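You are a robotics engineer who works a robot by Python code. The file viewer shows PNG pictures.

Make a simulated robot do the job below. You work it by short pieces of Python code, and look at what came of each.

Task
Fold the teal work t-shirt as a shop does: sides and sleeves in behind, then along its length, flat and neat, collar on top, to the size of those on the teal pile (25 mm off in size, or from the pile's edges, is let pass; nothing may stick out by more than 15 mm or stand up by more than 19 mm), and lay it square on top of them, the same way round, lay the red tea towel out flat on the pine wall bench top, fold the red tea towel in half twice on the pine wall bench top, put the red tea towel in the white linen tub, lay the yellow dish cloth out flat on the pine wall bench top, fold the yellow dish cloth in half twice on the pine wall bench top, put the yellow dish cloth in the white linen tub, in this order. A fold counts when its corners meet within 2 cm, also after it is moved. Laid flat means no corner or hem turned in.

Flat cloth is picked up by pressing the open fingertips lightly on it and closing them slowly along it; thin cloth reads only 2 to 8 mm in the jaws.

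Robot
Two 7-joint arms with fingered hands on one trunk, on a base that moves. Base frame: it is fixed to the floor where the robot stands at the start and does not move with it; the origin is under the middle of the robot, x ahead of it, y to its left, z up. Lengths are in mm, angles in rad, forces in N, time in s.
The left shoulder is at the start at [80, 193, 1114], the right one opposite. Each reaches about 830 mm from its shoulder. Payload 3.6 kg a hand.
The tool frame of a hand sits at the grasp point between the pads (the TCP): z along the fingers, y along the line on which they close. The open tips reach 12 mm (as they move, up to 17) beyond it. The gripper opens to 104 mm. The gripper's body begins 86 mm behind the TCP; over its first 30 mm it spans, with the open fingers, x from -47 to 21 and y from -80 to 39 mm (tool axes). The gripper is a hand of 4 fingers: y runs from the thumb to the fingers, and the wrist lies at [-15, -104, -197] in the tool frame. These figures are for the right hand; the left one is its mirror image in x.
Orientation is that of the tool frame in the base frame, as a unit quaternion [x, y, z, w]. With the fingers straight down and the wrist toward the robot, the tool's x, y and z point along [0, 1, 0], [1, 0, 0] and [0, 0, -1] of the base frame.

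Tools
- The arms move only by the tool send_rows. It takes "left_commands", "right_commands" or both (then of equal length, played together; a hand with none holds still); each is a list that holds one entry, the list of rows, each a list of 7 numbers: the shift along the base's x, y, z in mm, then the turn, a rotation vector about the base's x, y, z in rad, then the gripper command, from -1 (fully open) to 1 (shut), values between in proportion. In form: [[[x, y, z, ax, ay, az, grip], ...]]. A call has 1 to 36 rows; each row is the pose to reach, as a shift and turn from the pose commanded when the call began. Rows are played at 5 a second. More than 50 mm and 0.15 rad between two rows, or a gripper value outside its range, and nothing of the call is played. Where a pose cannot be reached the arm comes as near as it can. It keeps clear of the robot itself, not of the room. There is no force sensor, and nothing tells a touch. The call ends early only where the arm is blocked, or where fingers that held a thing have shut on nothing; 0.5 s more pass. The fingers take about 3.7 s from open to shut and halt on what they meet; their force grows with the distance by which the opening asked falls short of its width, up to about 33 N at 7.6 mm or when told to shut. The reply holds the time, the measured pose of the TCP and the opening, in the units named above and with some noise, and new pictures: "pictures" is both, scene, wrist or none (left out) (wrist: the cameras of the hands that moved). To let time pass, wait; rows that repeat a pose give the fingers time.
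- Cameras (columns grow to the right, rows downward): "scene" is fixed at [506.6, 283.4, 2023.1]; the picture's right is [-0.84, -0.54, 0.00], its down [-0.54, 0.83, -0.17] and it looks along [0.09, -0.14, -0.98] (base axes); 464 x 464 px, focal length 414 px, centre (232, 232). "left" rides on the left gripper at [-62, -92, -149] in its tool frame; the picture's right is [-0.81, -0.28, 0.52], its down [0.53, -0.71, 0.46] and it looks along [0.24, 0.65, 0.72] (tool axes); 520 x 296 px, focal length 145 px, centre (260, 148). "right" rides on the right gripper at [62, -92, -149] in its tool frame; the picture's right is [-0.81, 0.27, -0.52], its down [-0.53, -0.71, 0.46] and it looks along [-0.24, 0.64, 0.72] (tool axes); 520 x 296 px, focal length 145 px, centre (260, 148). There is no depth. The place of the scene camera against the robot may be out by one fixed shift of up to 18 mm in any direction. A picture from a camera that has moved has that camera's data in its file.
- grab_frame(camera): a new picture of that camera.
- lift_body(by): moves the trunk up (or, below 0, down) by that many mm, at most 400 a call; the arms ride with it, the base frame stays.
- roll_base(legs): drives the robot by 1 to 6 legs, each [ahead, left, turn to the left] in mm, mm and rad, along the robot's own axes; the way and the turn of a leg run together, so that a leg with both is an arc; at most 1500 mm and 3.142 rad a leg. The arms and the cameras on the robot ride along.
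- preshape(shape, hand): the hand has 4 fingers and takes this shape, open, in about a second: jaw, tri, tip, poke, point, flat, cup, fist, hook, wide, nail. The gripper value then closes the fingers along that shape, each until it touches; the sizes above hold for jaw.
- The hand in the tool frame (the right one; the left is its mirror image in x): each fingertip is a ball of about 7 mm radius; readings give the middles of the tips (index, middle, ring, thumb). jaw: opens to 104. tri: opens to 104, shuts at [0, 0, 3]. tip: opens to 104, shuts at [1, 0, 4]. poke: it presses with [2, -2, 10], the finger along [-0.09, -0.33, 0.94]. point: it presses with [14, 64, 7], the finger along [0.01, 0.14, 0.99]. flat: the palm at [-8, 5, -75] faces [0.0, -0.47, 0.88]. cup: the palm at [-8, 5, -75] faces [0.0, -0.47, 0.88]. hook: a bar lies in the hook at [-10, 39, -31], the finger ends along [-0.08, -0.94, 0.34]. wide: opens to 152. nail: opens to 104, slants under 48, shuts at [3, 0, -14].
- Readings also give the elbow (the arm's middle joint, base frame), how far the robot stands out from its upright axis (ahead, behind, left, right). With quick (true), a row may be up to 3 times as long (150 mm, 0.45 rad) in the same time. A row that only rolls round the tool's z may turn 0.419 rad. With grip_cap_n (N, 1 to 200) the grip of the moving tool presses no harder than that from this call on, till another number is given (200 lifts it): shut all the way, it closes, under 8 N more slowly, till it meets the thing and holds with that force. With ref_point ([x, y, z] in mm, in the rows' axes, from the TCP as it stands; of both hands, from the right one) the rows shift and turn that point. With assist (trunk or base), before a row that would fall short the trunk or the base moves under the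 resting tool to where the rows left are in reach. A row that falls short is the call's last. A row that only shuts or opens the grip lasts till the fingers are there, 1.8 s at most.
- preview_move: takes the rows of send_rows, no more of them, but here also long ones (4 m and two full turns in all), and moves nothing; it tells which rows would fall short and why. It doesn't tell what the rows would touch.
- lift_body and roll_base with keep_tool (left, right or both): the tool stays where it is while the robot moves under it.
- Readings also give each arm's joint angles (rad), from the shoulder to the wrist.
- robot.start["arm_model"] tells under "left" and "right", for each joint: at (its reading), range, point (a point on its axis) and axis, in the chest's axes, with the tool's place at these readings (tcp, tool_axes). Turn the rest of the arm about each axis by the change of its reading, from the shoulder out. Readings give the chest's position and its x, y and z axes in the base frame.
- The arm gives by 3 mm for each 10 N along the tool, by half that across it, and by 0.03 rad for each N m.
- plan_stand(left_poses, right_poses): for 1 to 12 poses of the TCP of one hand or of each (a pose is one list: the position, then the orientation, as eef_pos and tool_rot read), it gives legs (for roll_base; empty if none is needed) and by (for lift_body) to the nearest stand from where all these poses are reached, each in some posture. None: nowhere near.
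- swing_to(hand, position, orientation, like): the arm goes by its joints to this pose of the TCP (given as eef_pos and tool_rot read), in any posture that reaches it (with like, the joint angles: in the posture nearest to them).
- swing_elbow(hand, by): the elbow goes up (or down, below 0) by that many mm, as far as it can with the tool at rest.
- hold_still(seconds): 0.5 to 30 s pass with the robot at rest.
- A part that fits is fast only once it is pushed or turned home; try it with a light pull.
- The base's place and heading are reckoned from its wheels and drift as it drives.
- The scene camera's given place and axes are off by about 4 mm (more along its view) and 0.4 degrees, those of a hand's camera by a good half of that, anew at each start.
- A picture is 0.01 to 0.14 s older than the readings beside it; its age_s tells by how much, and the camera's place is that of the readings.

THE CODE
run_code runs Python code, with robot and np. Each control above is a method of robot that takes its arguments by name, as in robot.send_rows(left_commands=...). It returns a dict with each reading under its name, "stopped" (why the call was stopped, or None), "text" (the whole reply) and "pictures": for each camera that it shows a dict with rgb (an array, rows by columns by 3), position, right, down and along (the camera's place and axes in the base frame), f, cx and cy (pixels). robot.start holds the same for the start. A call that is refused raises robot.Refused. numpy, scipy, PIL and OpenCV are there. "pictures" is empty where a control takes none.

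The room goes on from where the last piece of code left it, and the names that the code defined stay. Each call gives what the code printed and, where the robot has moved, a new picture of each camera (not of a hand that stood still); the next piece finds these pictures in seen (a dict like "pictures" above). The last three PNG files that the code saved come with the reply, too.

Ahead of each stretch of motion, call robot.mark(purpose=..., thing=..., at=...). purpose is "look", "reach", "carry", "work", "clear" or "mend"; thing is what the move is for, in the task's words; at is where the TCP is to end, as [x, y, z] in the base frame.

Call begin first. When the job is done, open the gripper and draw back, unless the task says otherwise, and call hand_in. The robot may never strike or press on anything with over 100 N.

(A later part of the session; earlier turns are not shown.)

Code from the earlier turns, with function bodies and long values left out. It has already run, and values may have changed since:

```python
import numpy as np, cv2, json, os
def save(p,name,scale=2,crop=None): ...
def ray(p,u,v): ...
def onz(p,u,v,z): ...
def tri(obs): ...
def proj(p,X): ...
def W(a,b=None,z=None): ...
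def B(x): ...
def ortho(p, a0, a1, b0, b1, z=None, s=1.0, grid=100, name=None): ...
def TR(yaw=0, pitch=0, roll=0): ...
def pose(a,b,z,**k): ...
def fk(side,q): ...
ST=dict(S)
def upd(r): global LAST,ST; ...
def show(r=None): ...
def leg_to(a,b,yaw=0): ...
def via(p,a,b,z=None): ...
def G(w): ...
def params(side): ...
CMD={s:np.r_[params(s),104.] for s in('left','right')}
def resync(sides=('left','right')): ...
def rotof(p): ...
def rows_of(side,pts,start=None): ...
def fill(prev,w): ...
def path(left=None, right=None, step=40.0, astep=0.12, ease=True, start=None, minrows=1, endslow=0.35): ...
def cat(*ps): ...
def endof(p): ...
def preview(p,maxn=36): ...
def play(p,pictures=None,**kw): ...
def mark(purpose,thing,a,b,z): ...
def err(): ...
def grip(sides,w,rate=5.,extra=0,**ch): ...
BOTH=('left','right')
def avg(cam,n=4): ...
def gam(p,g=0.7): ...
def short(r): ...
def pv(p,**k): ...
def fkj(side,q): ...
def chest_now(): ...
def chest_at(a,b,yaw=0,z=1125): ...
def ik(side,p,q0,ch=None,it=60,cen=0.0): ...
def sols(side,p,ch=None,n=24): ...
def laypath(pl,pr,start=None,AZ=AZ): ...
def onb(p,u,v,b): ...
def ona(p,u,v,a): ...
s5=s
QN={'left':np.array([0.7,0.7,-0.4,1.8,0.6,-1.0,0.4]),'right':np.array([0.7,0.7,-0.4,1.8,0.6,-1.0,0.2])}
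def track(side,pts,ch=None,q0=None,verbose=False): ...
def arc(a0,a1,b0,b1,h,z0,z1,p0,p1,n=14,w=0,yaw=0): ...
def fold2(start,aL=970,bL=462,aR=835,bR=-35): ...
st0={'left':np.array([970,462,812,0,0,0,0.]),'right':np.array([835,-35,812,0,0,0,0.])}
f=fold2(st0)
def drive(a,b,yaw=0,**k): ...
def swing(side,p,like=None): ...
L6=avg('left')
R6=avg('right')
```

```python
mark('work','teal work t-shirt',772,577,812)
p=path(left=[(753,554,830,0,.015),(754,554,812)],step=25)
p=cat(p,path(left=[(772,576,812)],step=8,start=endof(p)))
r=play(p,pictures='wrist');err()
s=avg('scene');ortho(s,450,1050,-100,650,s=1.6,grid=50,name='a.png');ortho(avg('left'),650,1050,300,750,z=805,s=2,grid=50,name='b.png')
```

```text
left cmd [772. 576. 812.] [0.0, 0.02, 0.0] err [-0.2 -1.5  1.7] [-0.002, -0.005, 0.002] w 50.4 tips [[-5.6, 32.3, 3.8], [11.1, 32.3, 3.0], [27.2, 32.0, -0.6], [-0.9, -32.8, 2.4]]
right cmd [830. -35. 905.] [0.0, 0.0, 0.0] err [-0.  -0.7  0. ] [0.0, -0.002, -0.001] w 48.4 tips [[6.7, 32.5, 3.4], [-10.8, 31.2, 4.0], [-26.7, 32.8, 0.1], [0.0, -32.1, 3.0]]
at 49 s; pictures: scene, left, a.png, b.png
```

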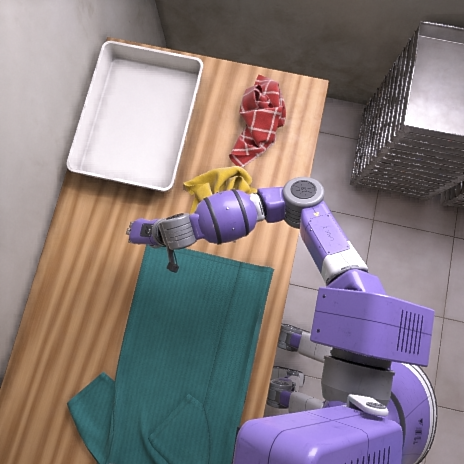

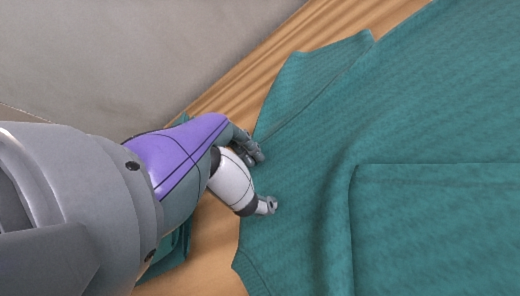

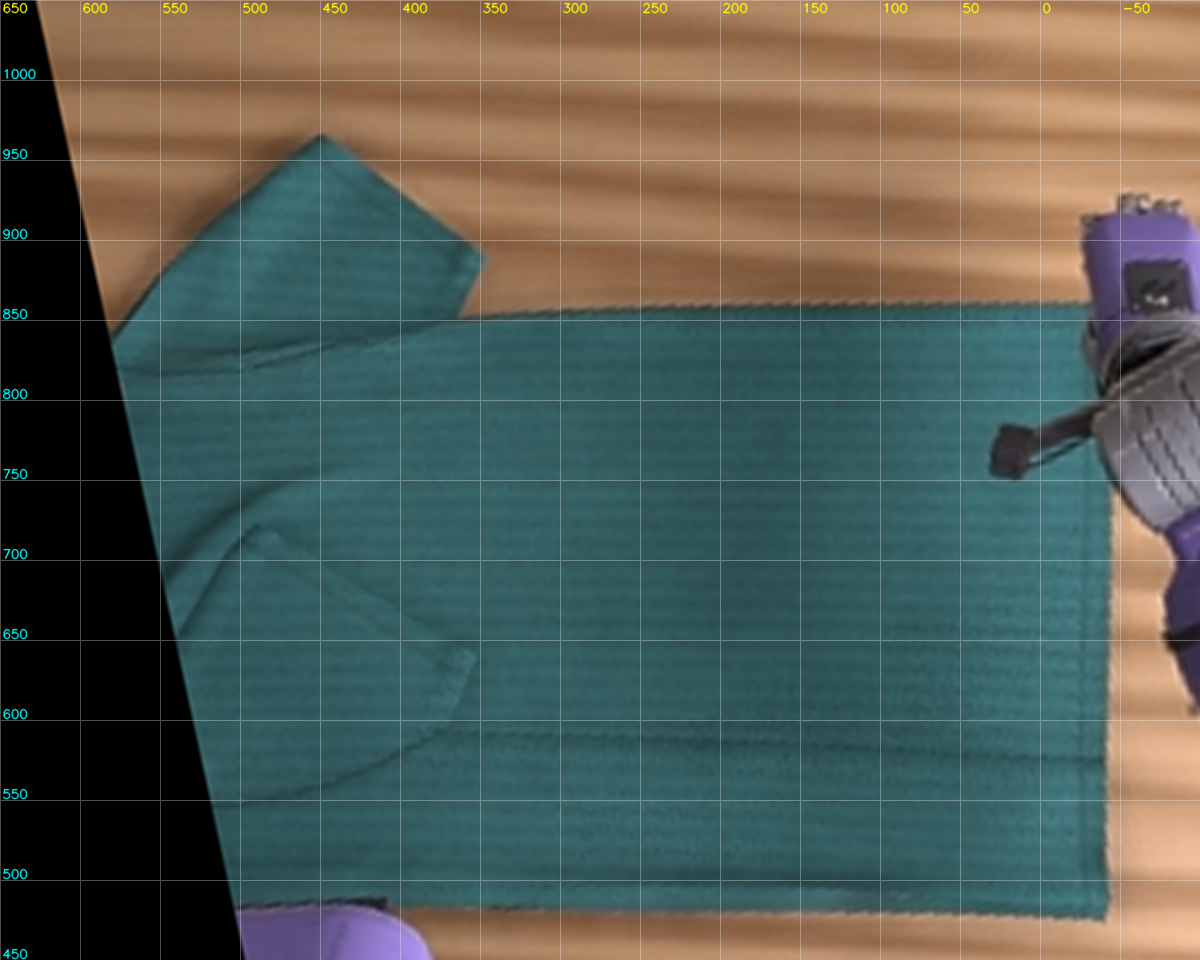

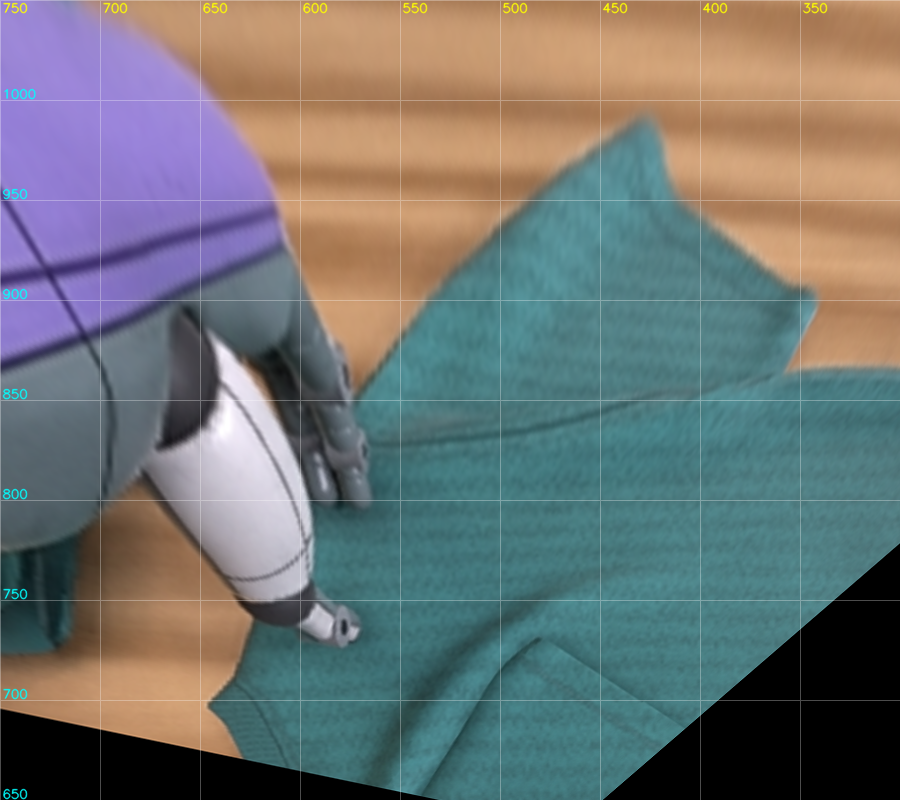

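```python
mark('reach','teal work t-shirt',932,440,812)
p=path(left=[(776,574,840),(860,505,875),(930,441,850,0,.015),(932,440,811)],right=[(831,-33,895,0,.01,0,42),(833,-30,875,0,.015,0,36),(834,-27,845),(834,-27,811)],step=30)
print(pv(p))
r=play(p,pictures='wrist');err()
ortho(avg('left'),800,1050,300,600,z=803,s=3,grid=50,name='a.png');ortho(avg('right'),700,950,-150,150,z=803,s=3,grid=50,name='b.png')
```

```text
12 rows: every row is in reach
left cmd [932. 440. 811.] [0.0, 0.02, 0.0] err [ 0.8 -0.3  3.3] [-0.002, 0.007, 0.003] w 49.1 tips [[-5.8, 31.5, 3.9], [10.9, 31.8, 3.8], [27.2, 32.0, -0.6], [-0.9, -32.8, 2.4]]
right cmd [834. -27. 811.] [0.0, 0.02, 0.0] err [0.2 0.  2.6] [0.002, 0.001, 0.001] w 35.9 tips [[5.8, 24.9, 3.5], [-10.4, 24.5, 4.2], [-26.8, 25.7, -0.6], [-0.1, -26.5, 3.0]]
at 52 s; pictures: scene, right, left, a.png, b.png
```

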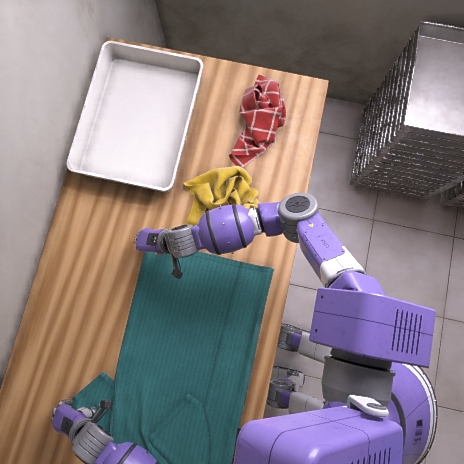

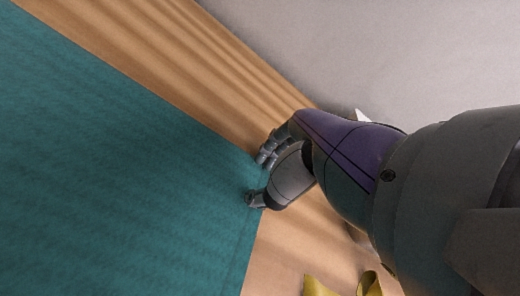

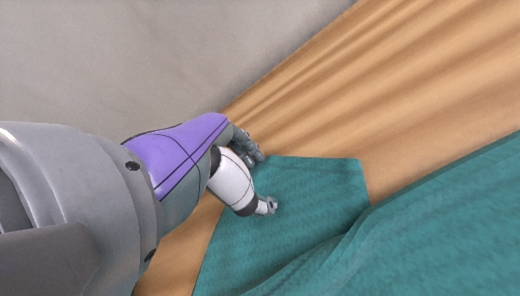

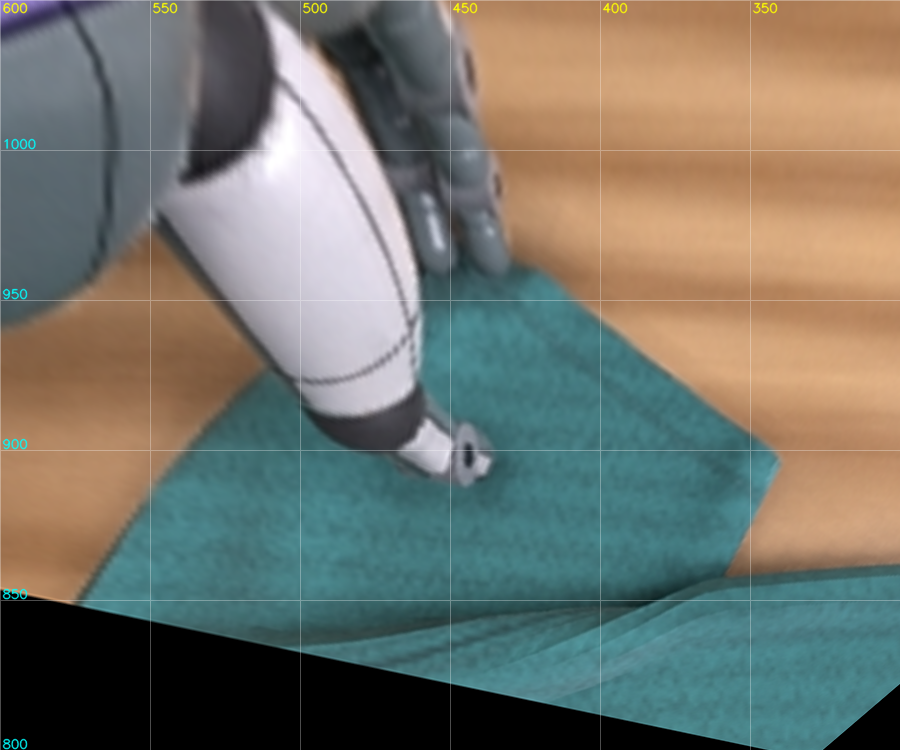

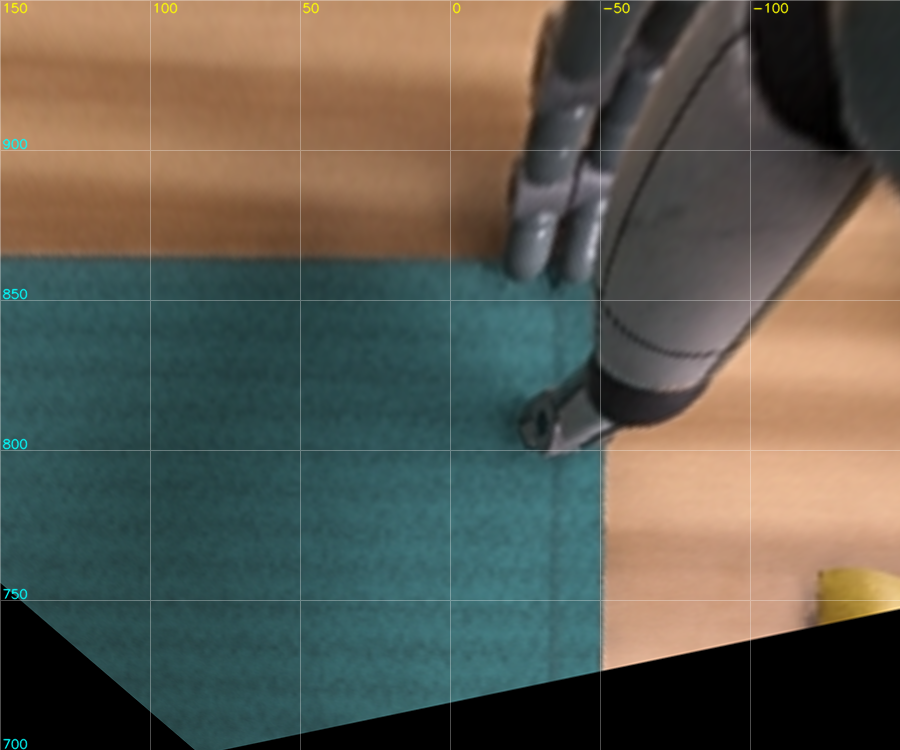

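```python
mark('work','teal work t-shirt',650,445,828)
def close(moves,rate=5.,extra=1,w=0):
    # moves: side -> dict of changes reached while closing
    n=max(1,int(np.ceil(max(abs(CMD[s][6]-w) for s in moves)/rate)));out={}
    for s,ch in moves.items():
        e=fill(CMD[s],ch);e[6]=w;k=np.minimum(np.arange(1,n+1+extra)/n,1)[:,None];out[s]=CMD[s]+(e-CMD[s])*k
    return out
r=play(close({'left':dict(a=928,z=811.5),'right':dict(a=818,z=811.5)}),pictures='wrist',grip_cap_n=18);err()
s=avg('scene');ortho(s,450,1050,-100,650,s=1.6,grid=50,name='a.png')
save(gam(avg('left')),'b.png',5,(170,80,420,280));save(gam(avg('right'),.6),'c.png',5,(130,80,350,280))
```

```text
left cmd [928.  440.  811.5] [0.0, 0.02, 0.0] err [ 1.7 -0.2  2.4] [-0.002, 0.004, 0.001] w 8.6 tips [[-4.6, 10.8, 4.8], [10.9, 9.0, 2.3], [26.4, 7.0, 1.8], [-1.8, -3.8, 0.4]]
right cmd [818.  -27.  811.5] [0.0, 0.02, 0.0] err [ 0.2 -0.4  1.4] [0.0, 0.003, 0.003] w 8.6 tips [[7.3, 12.0, 4.4], [-10.8, 11.3, 4.8], [-27.1, 5.6, 1.9], [1.5, -2.4, -0.6]]
at 55 s; pictures: scene, right, left, a.png, b.png, c.png
```

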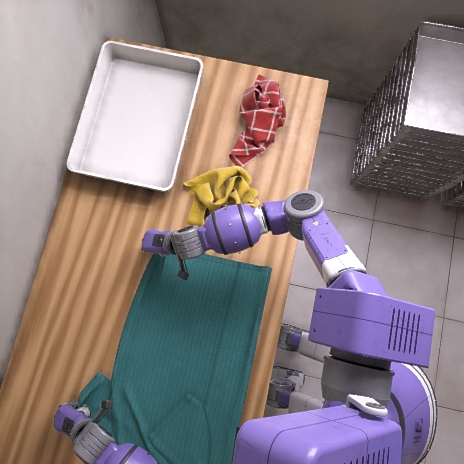

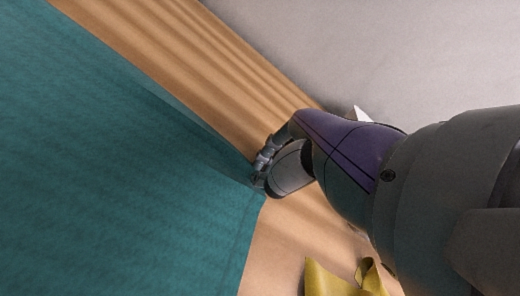

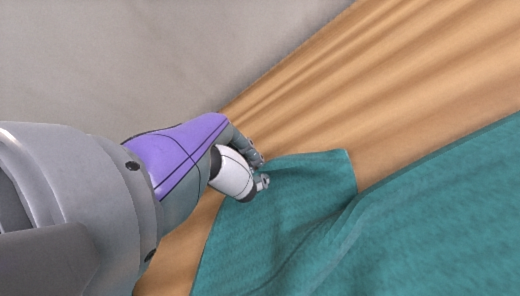

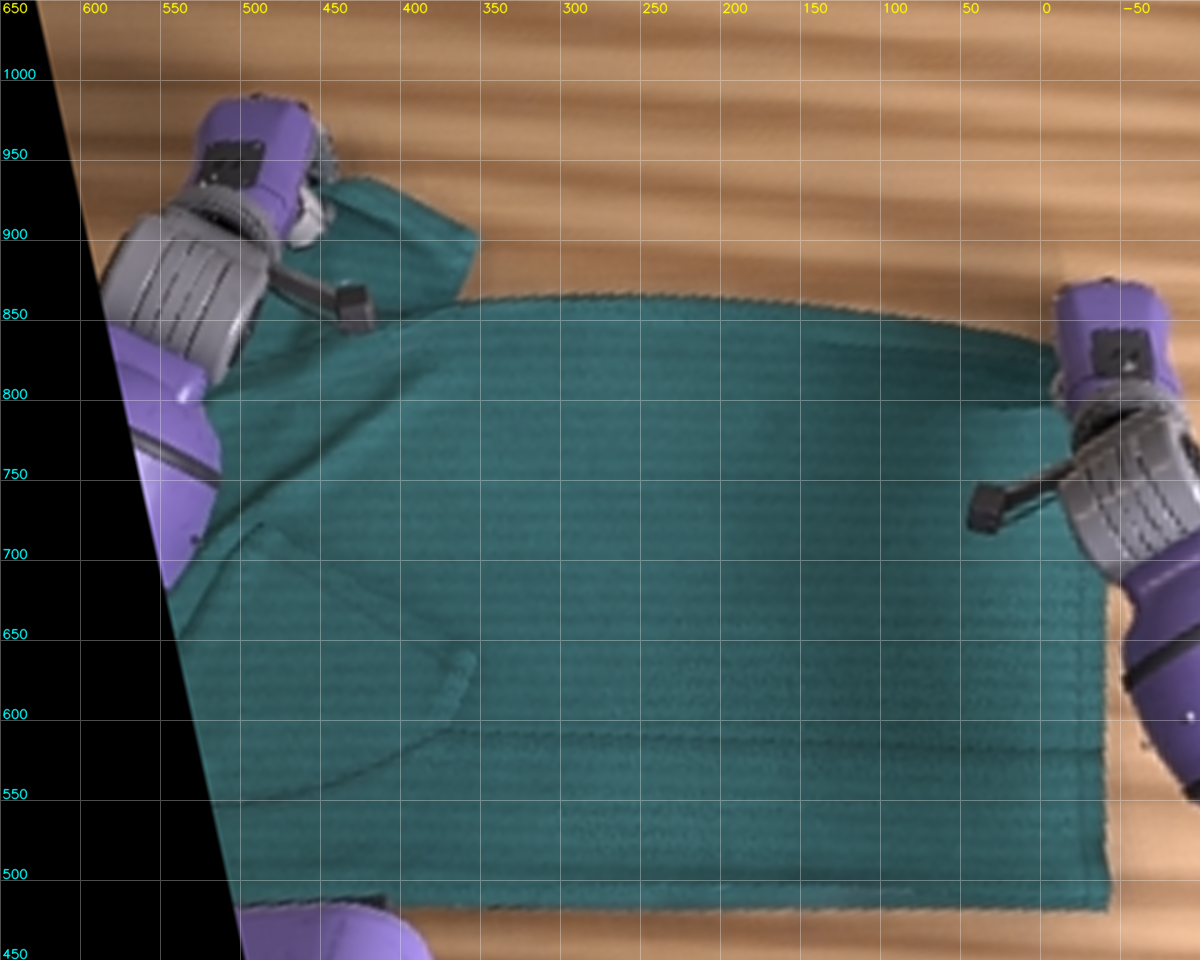

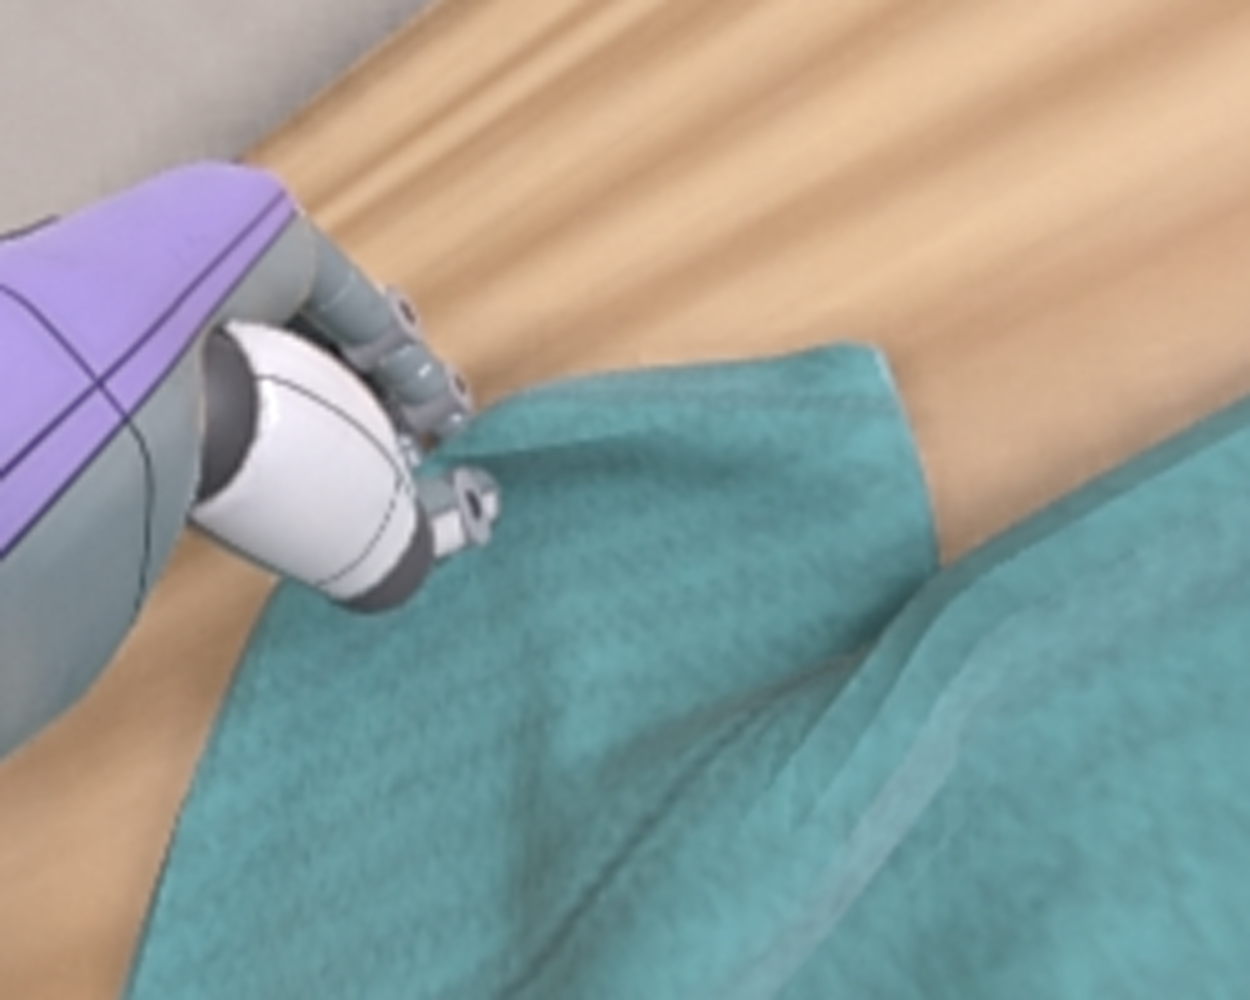

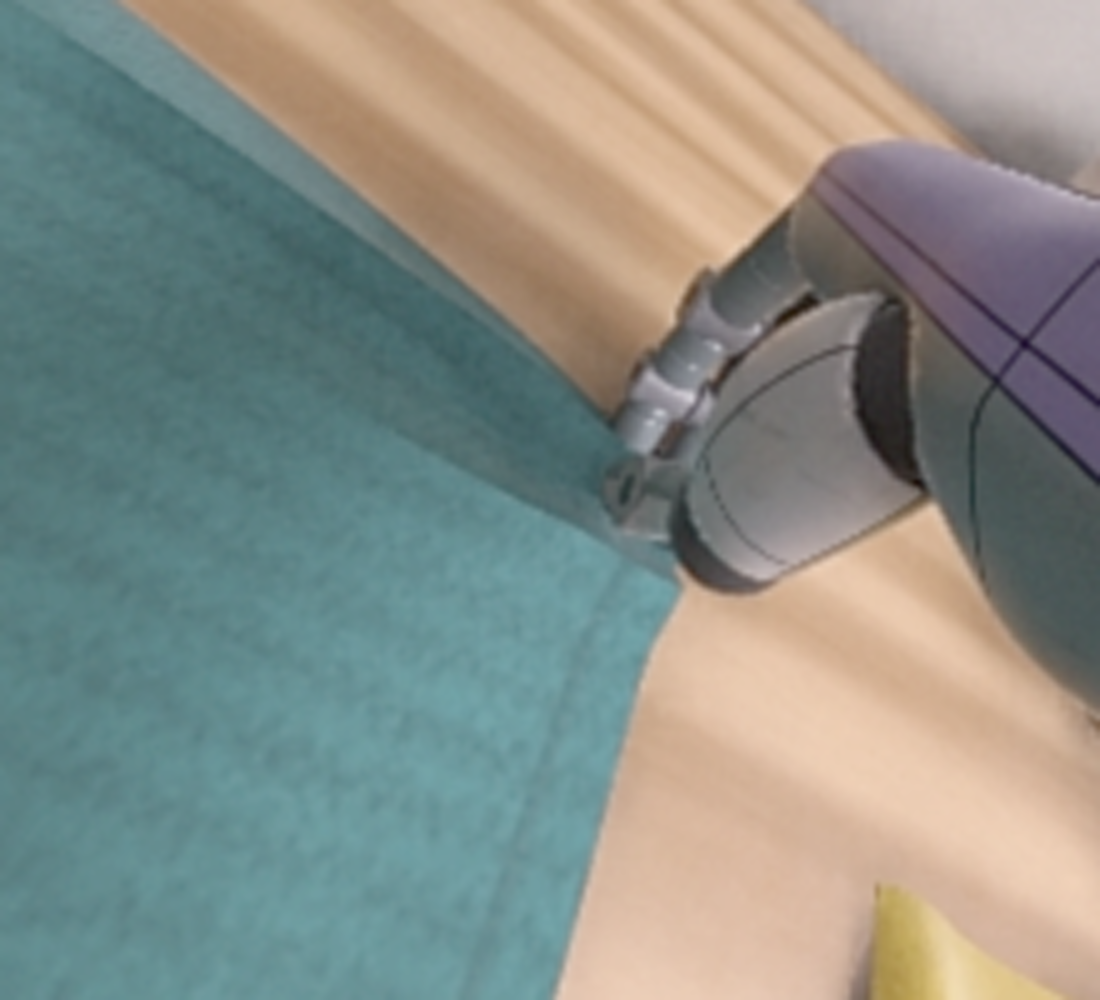

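```python
Lw=[(924,442,850,0,.08),(865,446,920,0,.3),(780,449,940,0,.65),(700,451,908,0,.8),(655,452,865,0,.75),(636,452,836,0,.65)]
Rw=[(818,-27,822,0,.05),(810,-28,845,0,.15),(785,-28,862,0,.35),(755,-28,860,0,.55),(736,-28,845,0,.6),(728,-28,832,0,.6)]
p=path(left=Lw,right=Rw,step=24);t=pv(p);print(t)
if 'every row' in t:
    r=play(p,pictures='wrist');err()
    s=avg('scene');ortho(s,450,1050,-100,650,z=808,s=1.6,grid=50,name='a.png')
    save(gam(avg('left')),'b.png',2.5);save(gam(avg('right'),.7),'c.png',2.5)
```

```text
19 rows: every row is in reach
left cmd [636. 452. 836.] [0.0, 0.65, 0.0] err [0.5 0.  0. ] [0.0, -0.003, 0.002] w 0.8 tips [[-8.0, 10.5, 5.2], [10.6, 6.5, 3.1], [26.5, 1.3, 1.1], [-2.7, -3.0, 1.3]]
right cmd [728. -28. 832.] [0.0, 0.6, 0.0] err [ 0.   0.3 -0.4] [-0.005, 0.0, 0.005] w 6.0 tips [[6.4, 13.3, 4.4], [-10.8, 11.3, 4.8], [-27.2, 4.8, 1.6], [0.6, -1.7, 0.1]]
at 59 s; pictures: scene, right, left, a.png, b.png, c.png
```

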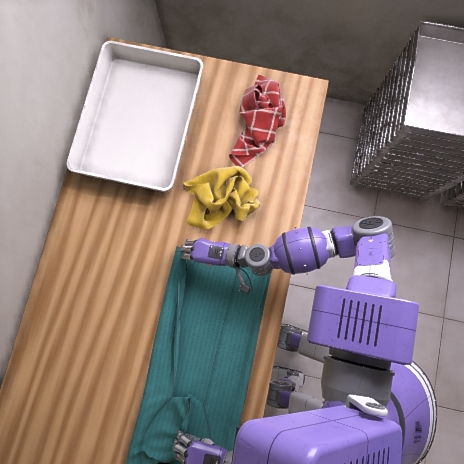

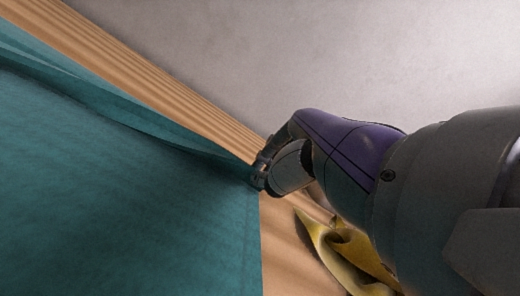

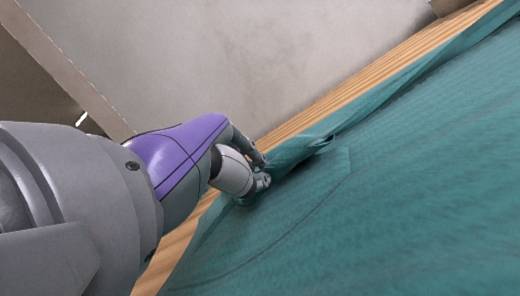

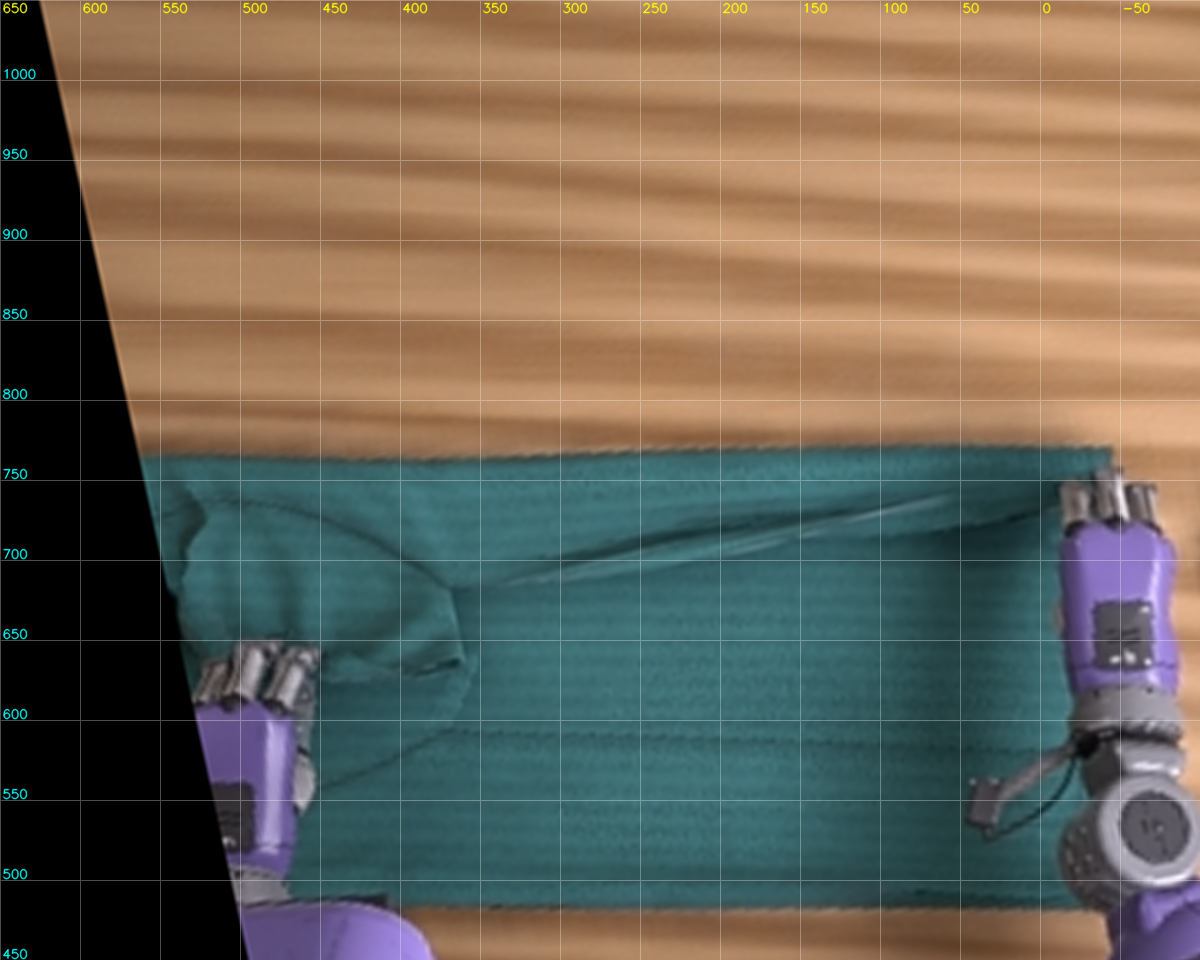

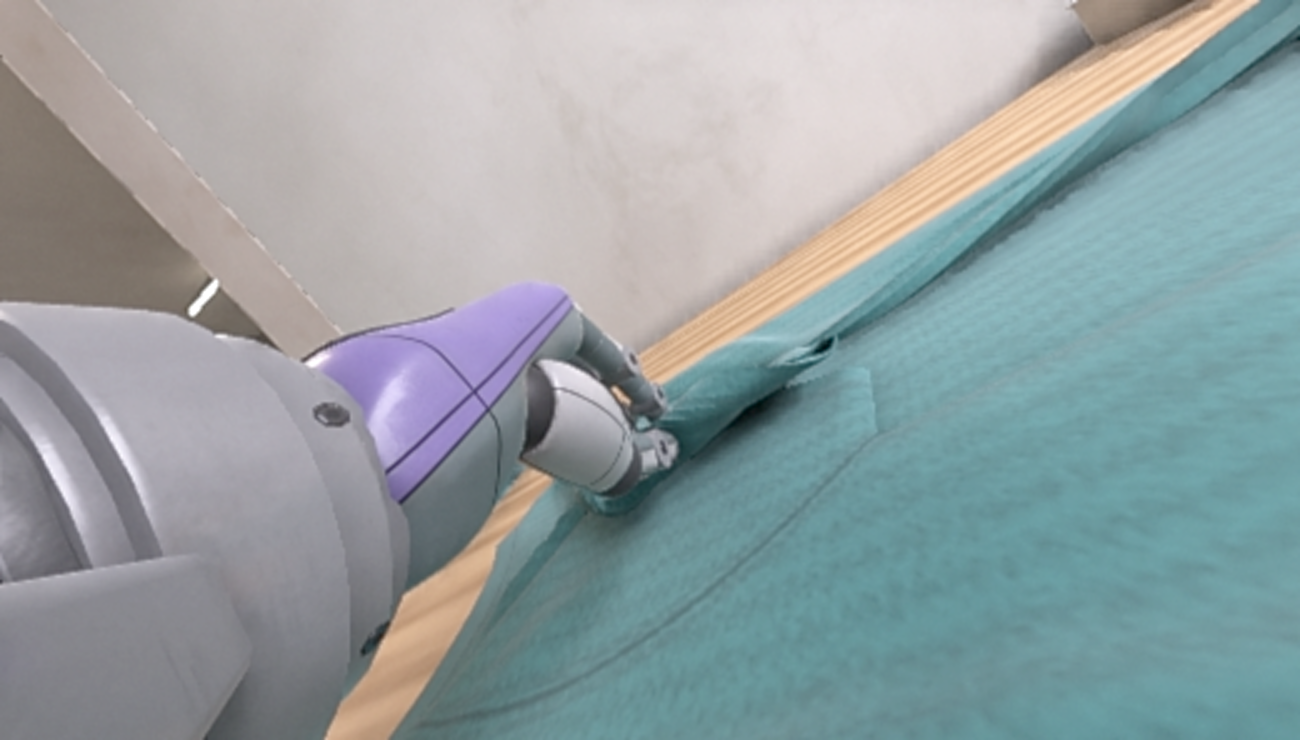

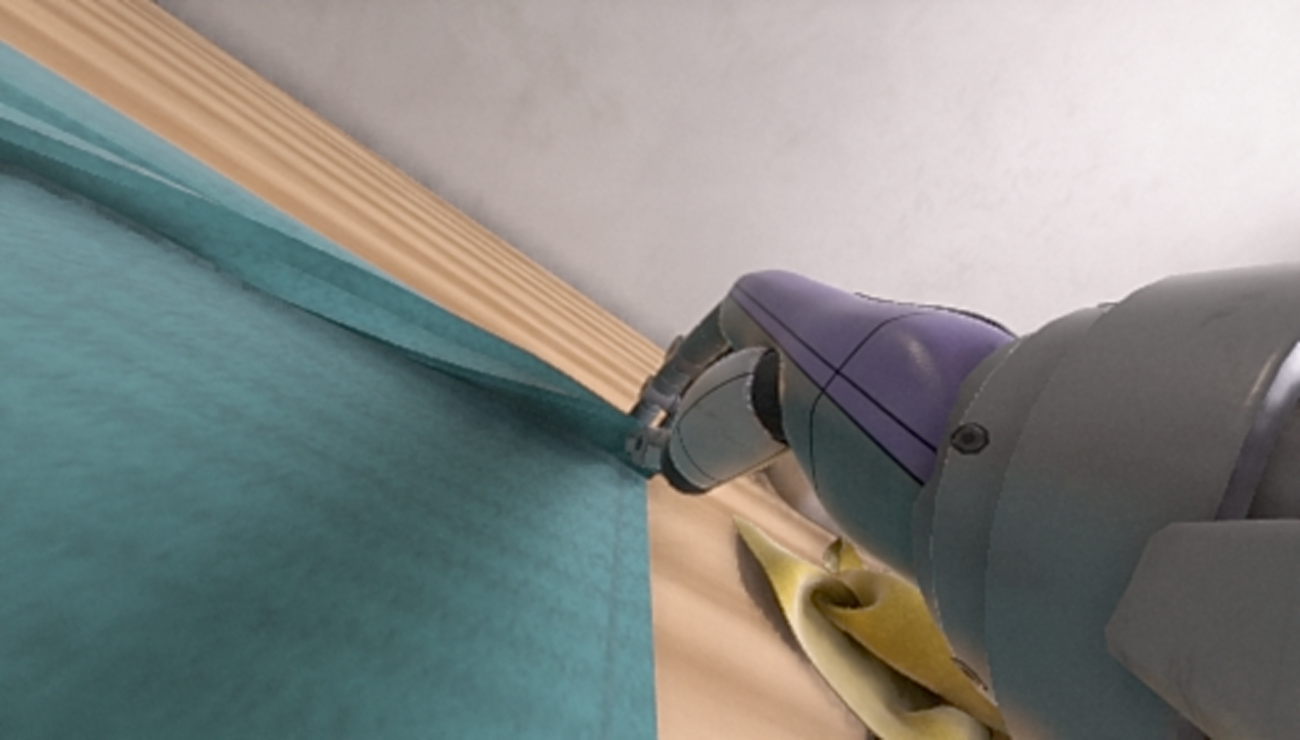

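```python
p0=path(left=[(634,453,836)],right=[(720,-28,830)],step=8)
p1={s:v for s,v in path(left=[(622,453,842,0,.65,0,30)],right=[(708,-28,836,0,.6,0,30)],start=endof(p0),minrows=5).items()}
p2=path(left=[(606,470,875,0,.65,0,40),(640,590,960,0,.5,0,50)],right=[(690,-34,870,0,.6,0,40),(670,-120,960,0,.4,0,50)],start=endof(p1),step=35)
p=cat(p0,p1,p2);t=pv(p);print(t)
if 'every row' in t:
    play(cat(p0,p1));mark('clear','teal work t-shirt',640,590,960)
    r=play(p2,pictures='wrist');err()
    s=avg('scene');ortho(s,450,1050,-100,650,z=808,s=1.6,grid=50,name='a.png')
    L7=avg('left');R7=avg('right');save(gam(L7),'b.png',2.5);save(gam(R7,.7),'c.png',2.5)
```

```text
16 rows: left hand would fall short: row 13, 14 (row 13: joint 4 at its end (1 is at the shoulder); short by 11.0 mm and 0.017 rad; another posture of the arm reaches the last pose; with assist the robot looks for a place from which the ro
at 59 s; pictures: scene
```

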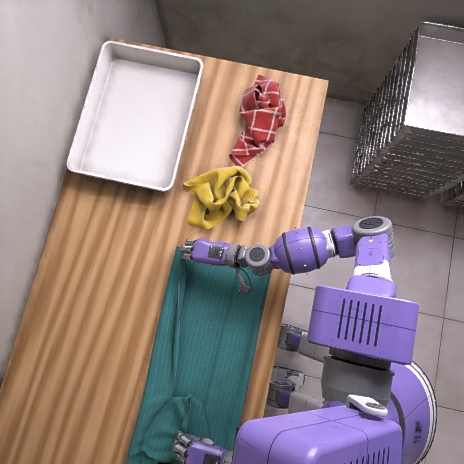

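```python
p2=path(left=[(612,480,870,0,.65,0,40),(640,560,905,0,.55,0,45),(660,640,960,0,.3,0,50)],right=[(690,-34,865,0,.6,0,40),(680,-70,915,0,.5,0,45),(680,-110,960,0,.3,0,50)],start=endof(p1),step=35)
p=cat(p0,p1,p2);t=pv(p);print(t)
if 'every row' in t:
    play(cat(p0,p1));mark('clear','teal work t-shirt',660,640,960)
    r=play(p2,pictures='wrist');err()
    s=avg('scene');ortho(s,450,1050,-100,650,z=808,s=1.6,grid=50,name='a.png')
    L7=avg('left');R7=avg('right');save(gam(L7),'b.png',2.5);save(gam(R7,.7),'c.png',2.5)
```

```text
17 rows: every row is in reach
left cmd [660. 640. 960.] [0.0, 0.3, 0.0] err [ 0.1  0.3 -0.2] [-0.003, -0.004, -0.0] w 48.9 tips [[-6.2, 31.8, 4.2], [11.1, 31.9, 3.8], [28.4, 31.7, 0.9], [0.3, -33.1, 2.8]]
right cmd [ 680. -110.  960.] [0.0, 0.3, 0.0] err [-0.3 -0.5  0.2] [0.002, -0.003, -0.002] w 49.4 tips [[6.3, 31.9, 3.9], [-10.5, 32.6, 3.8], [-27.6, 31.3, 0.5], [0.5, -33.2, 2.9]]
at 64 s; pictures: scene, right, left, a.png, b.png, c.png
```

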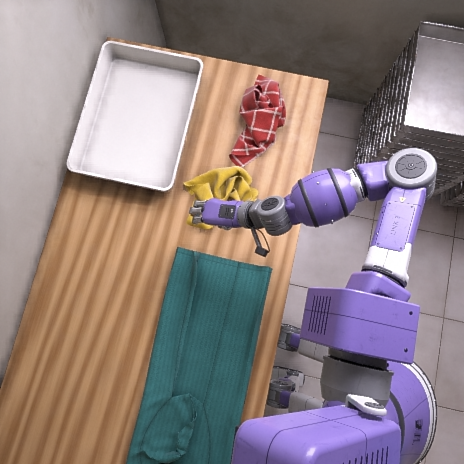

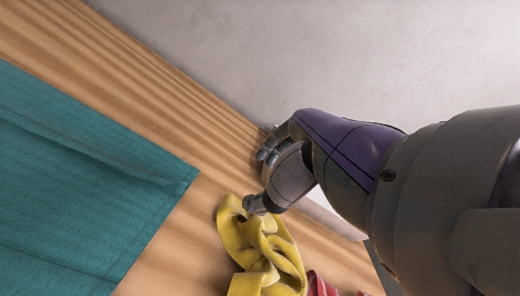

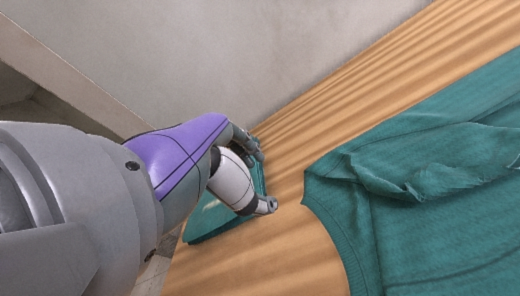

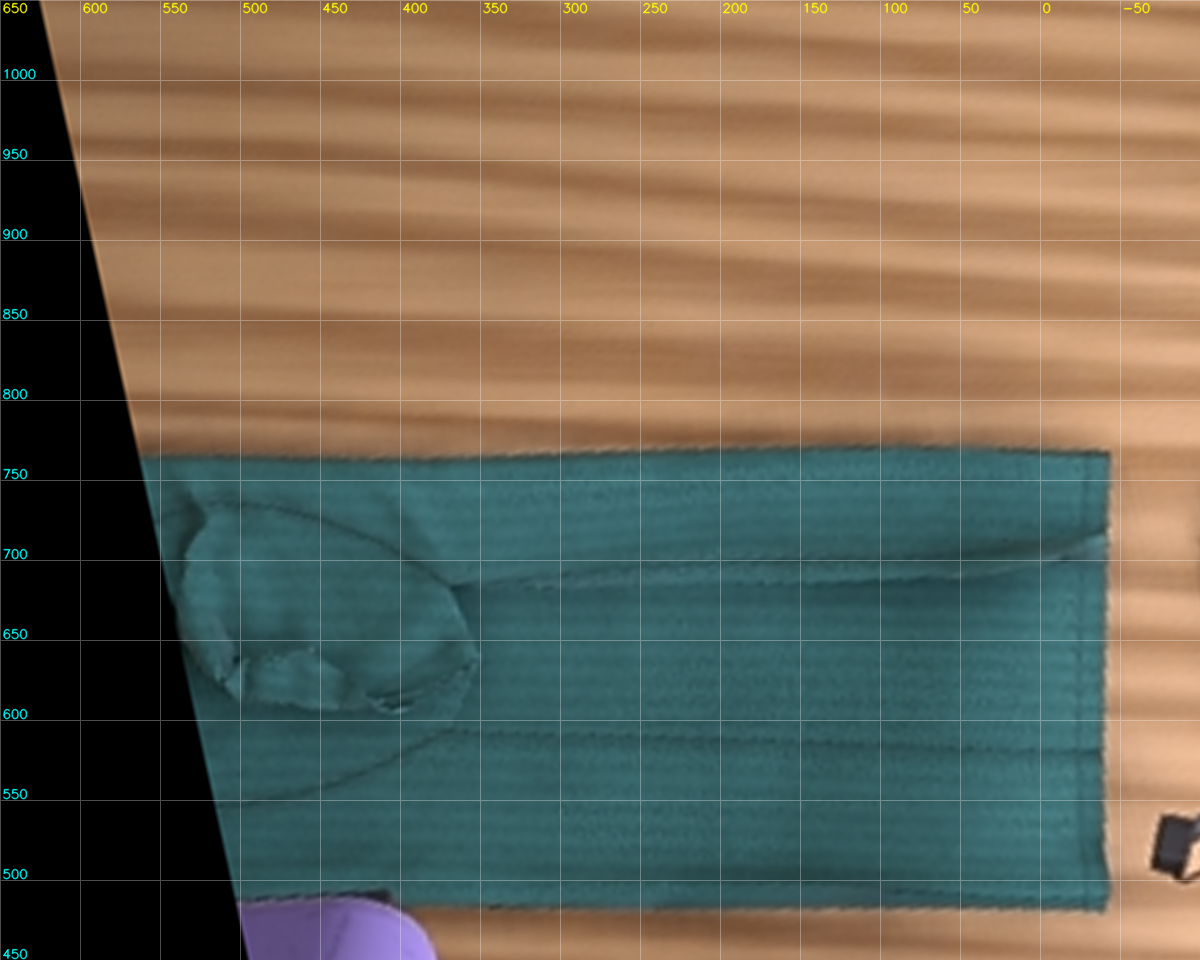

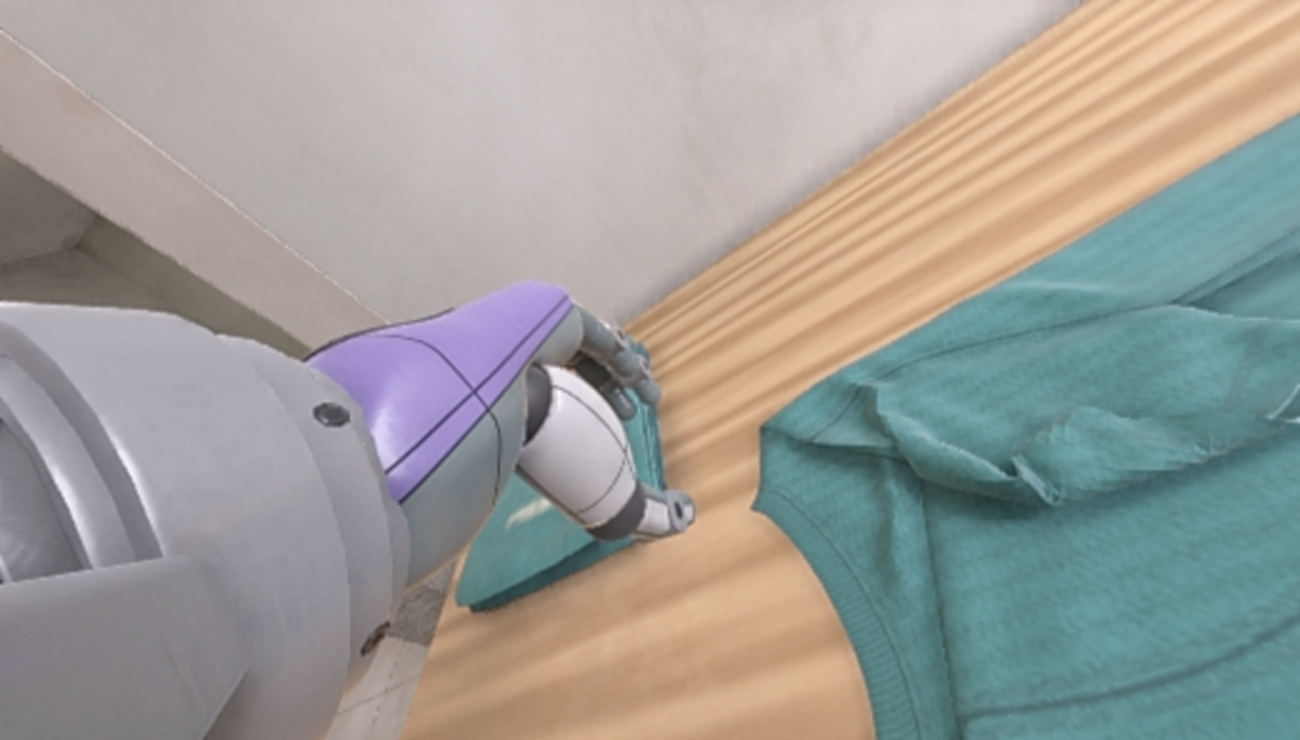

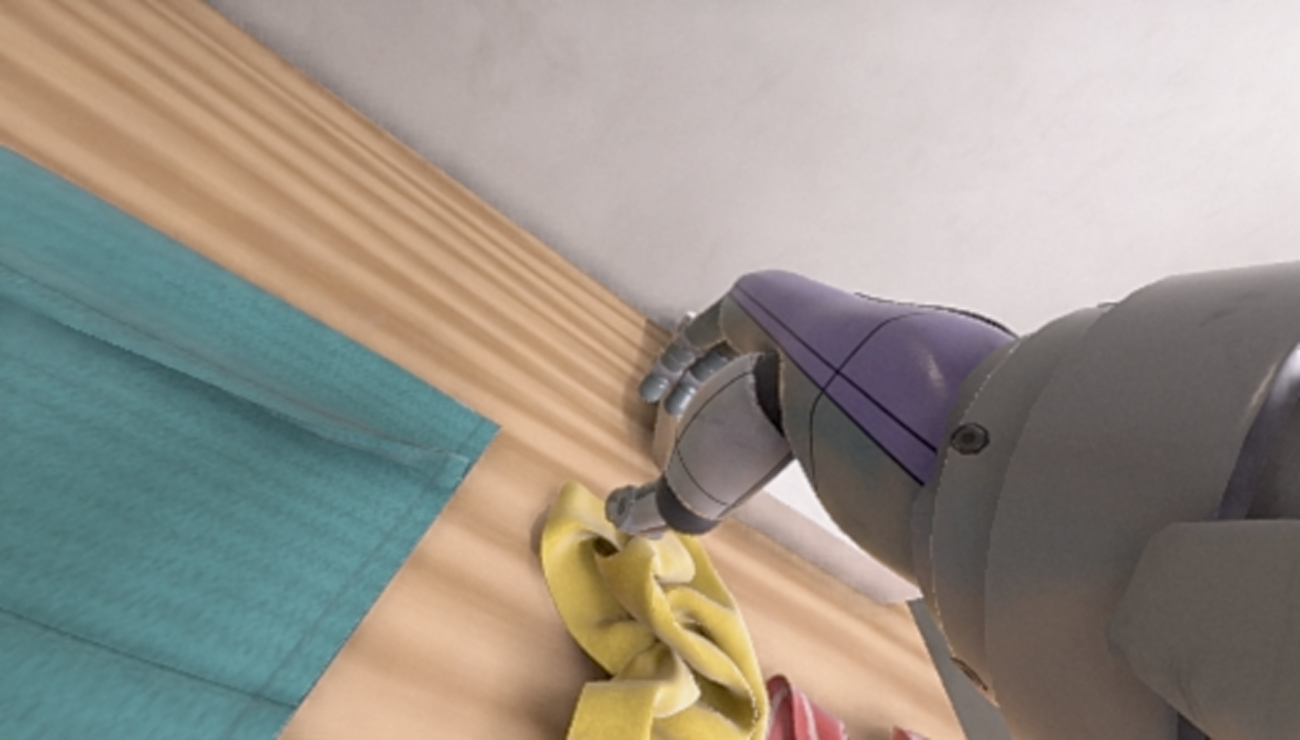

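```python
s7=s
ortho(gam(L7),520,820,300,700,z=808,s=3,grid=50,name='a.png');ortho(gam(s7),520,820,300,700,z=808,s=3,grid=50,name='b.png')
save(gam(L7),'c.png',6,(290,90,520,296))
```

```text
at 64 s; pictures: a.png, b.png, c.png
```

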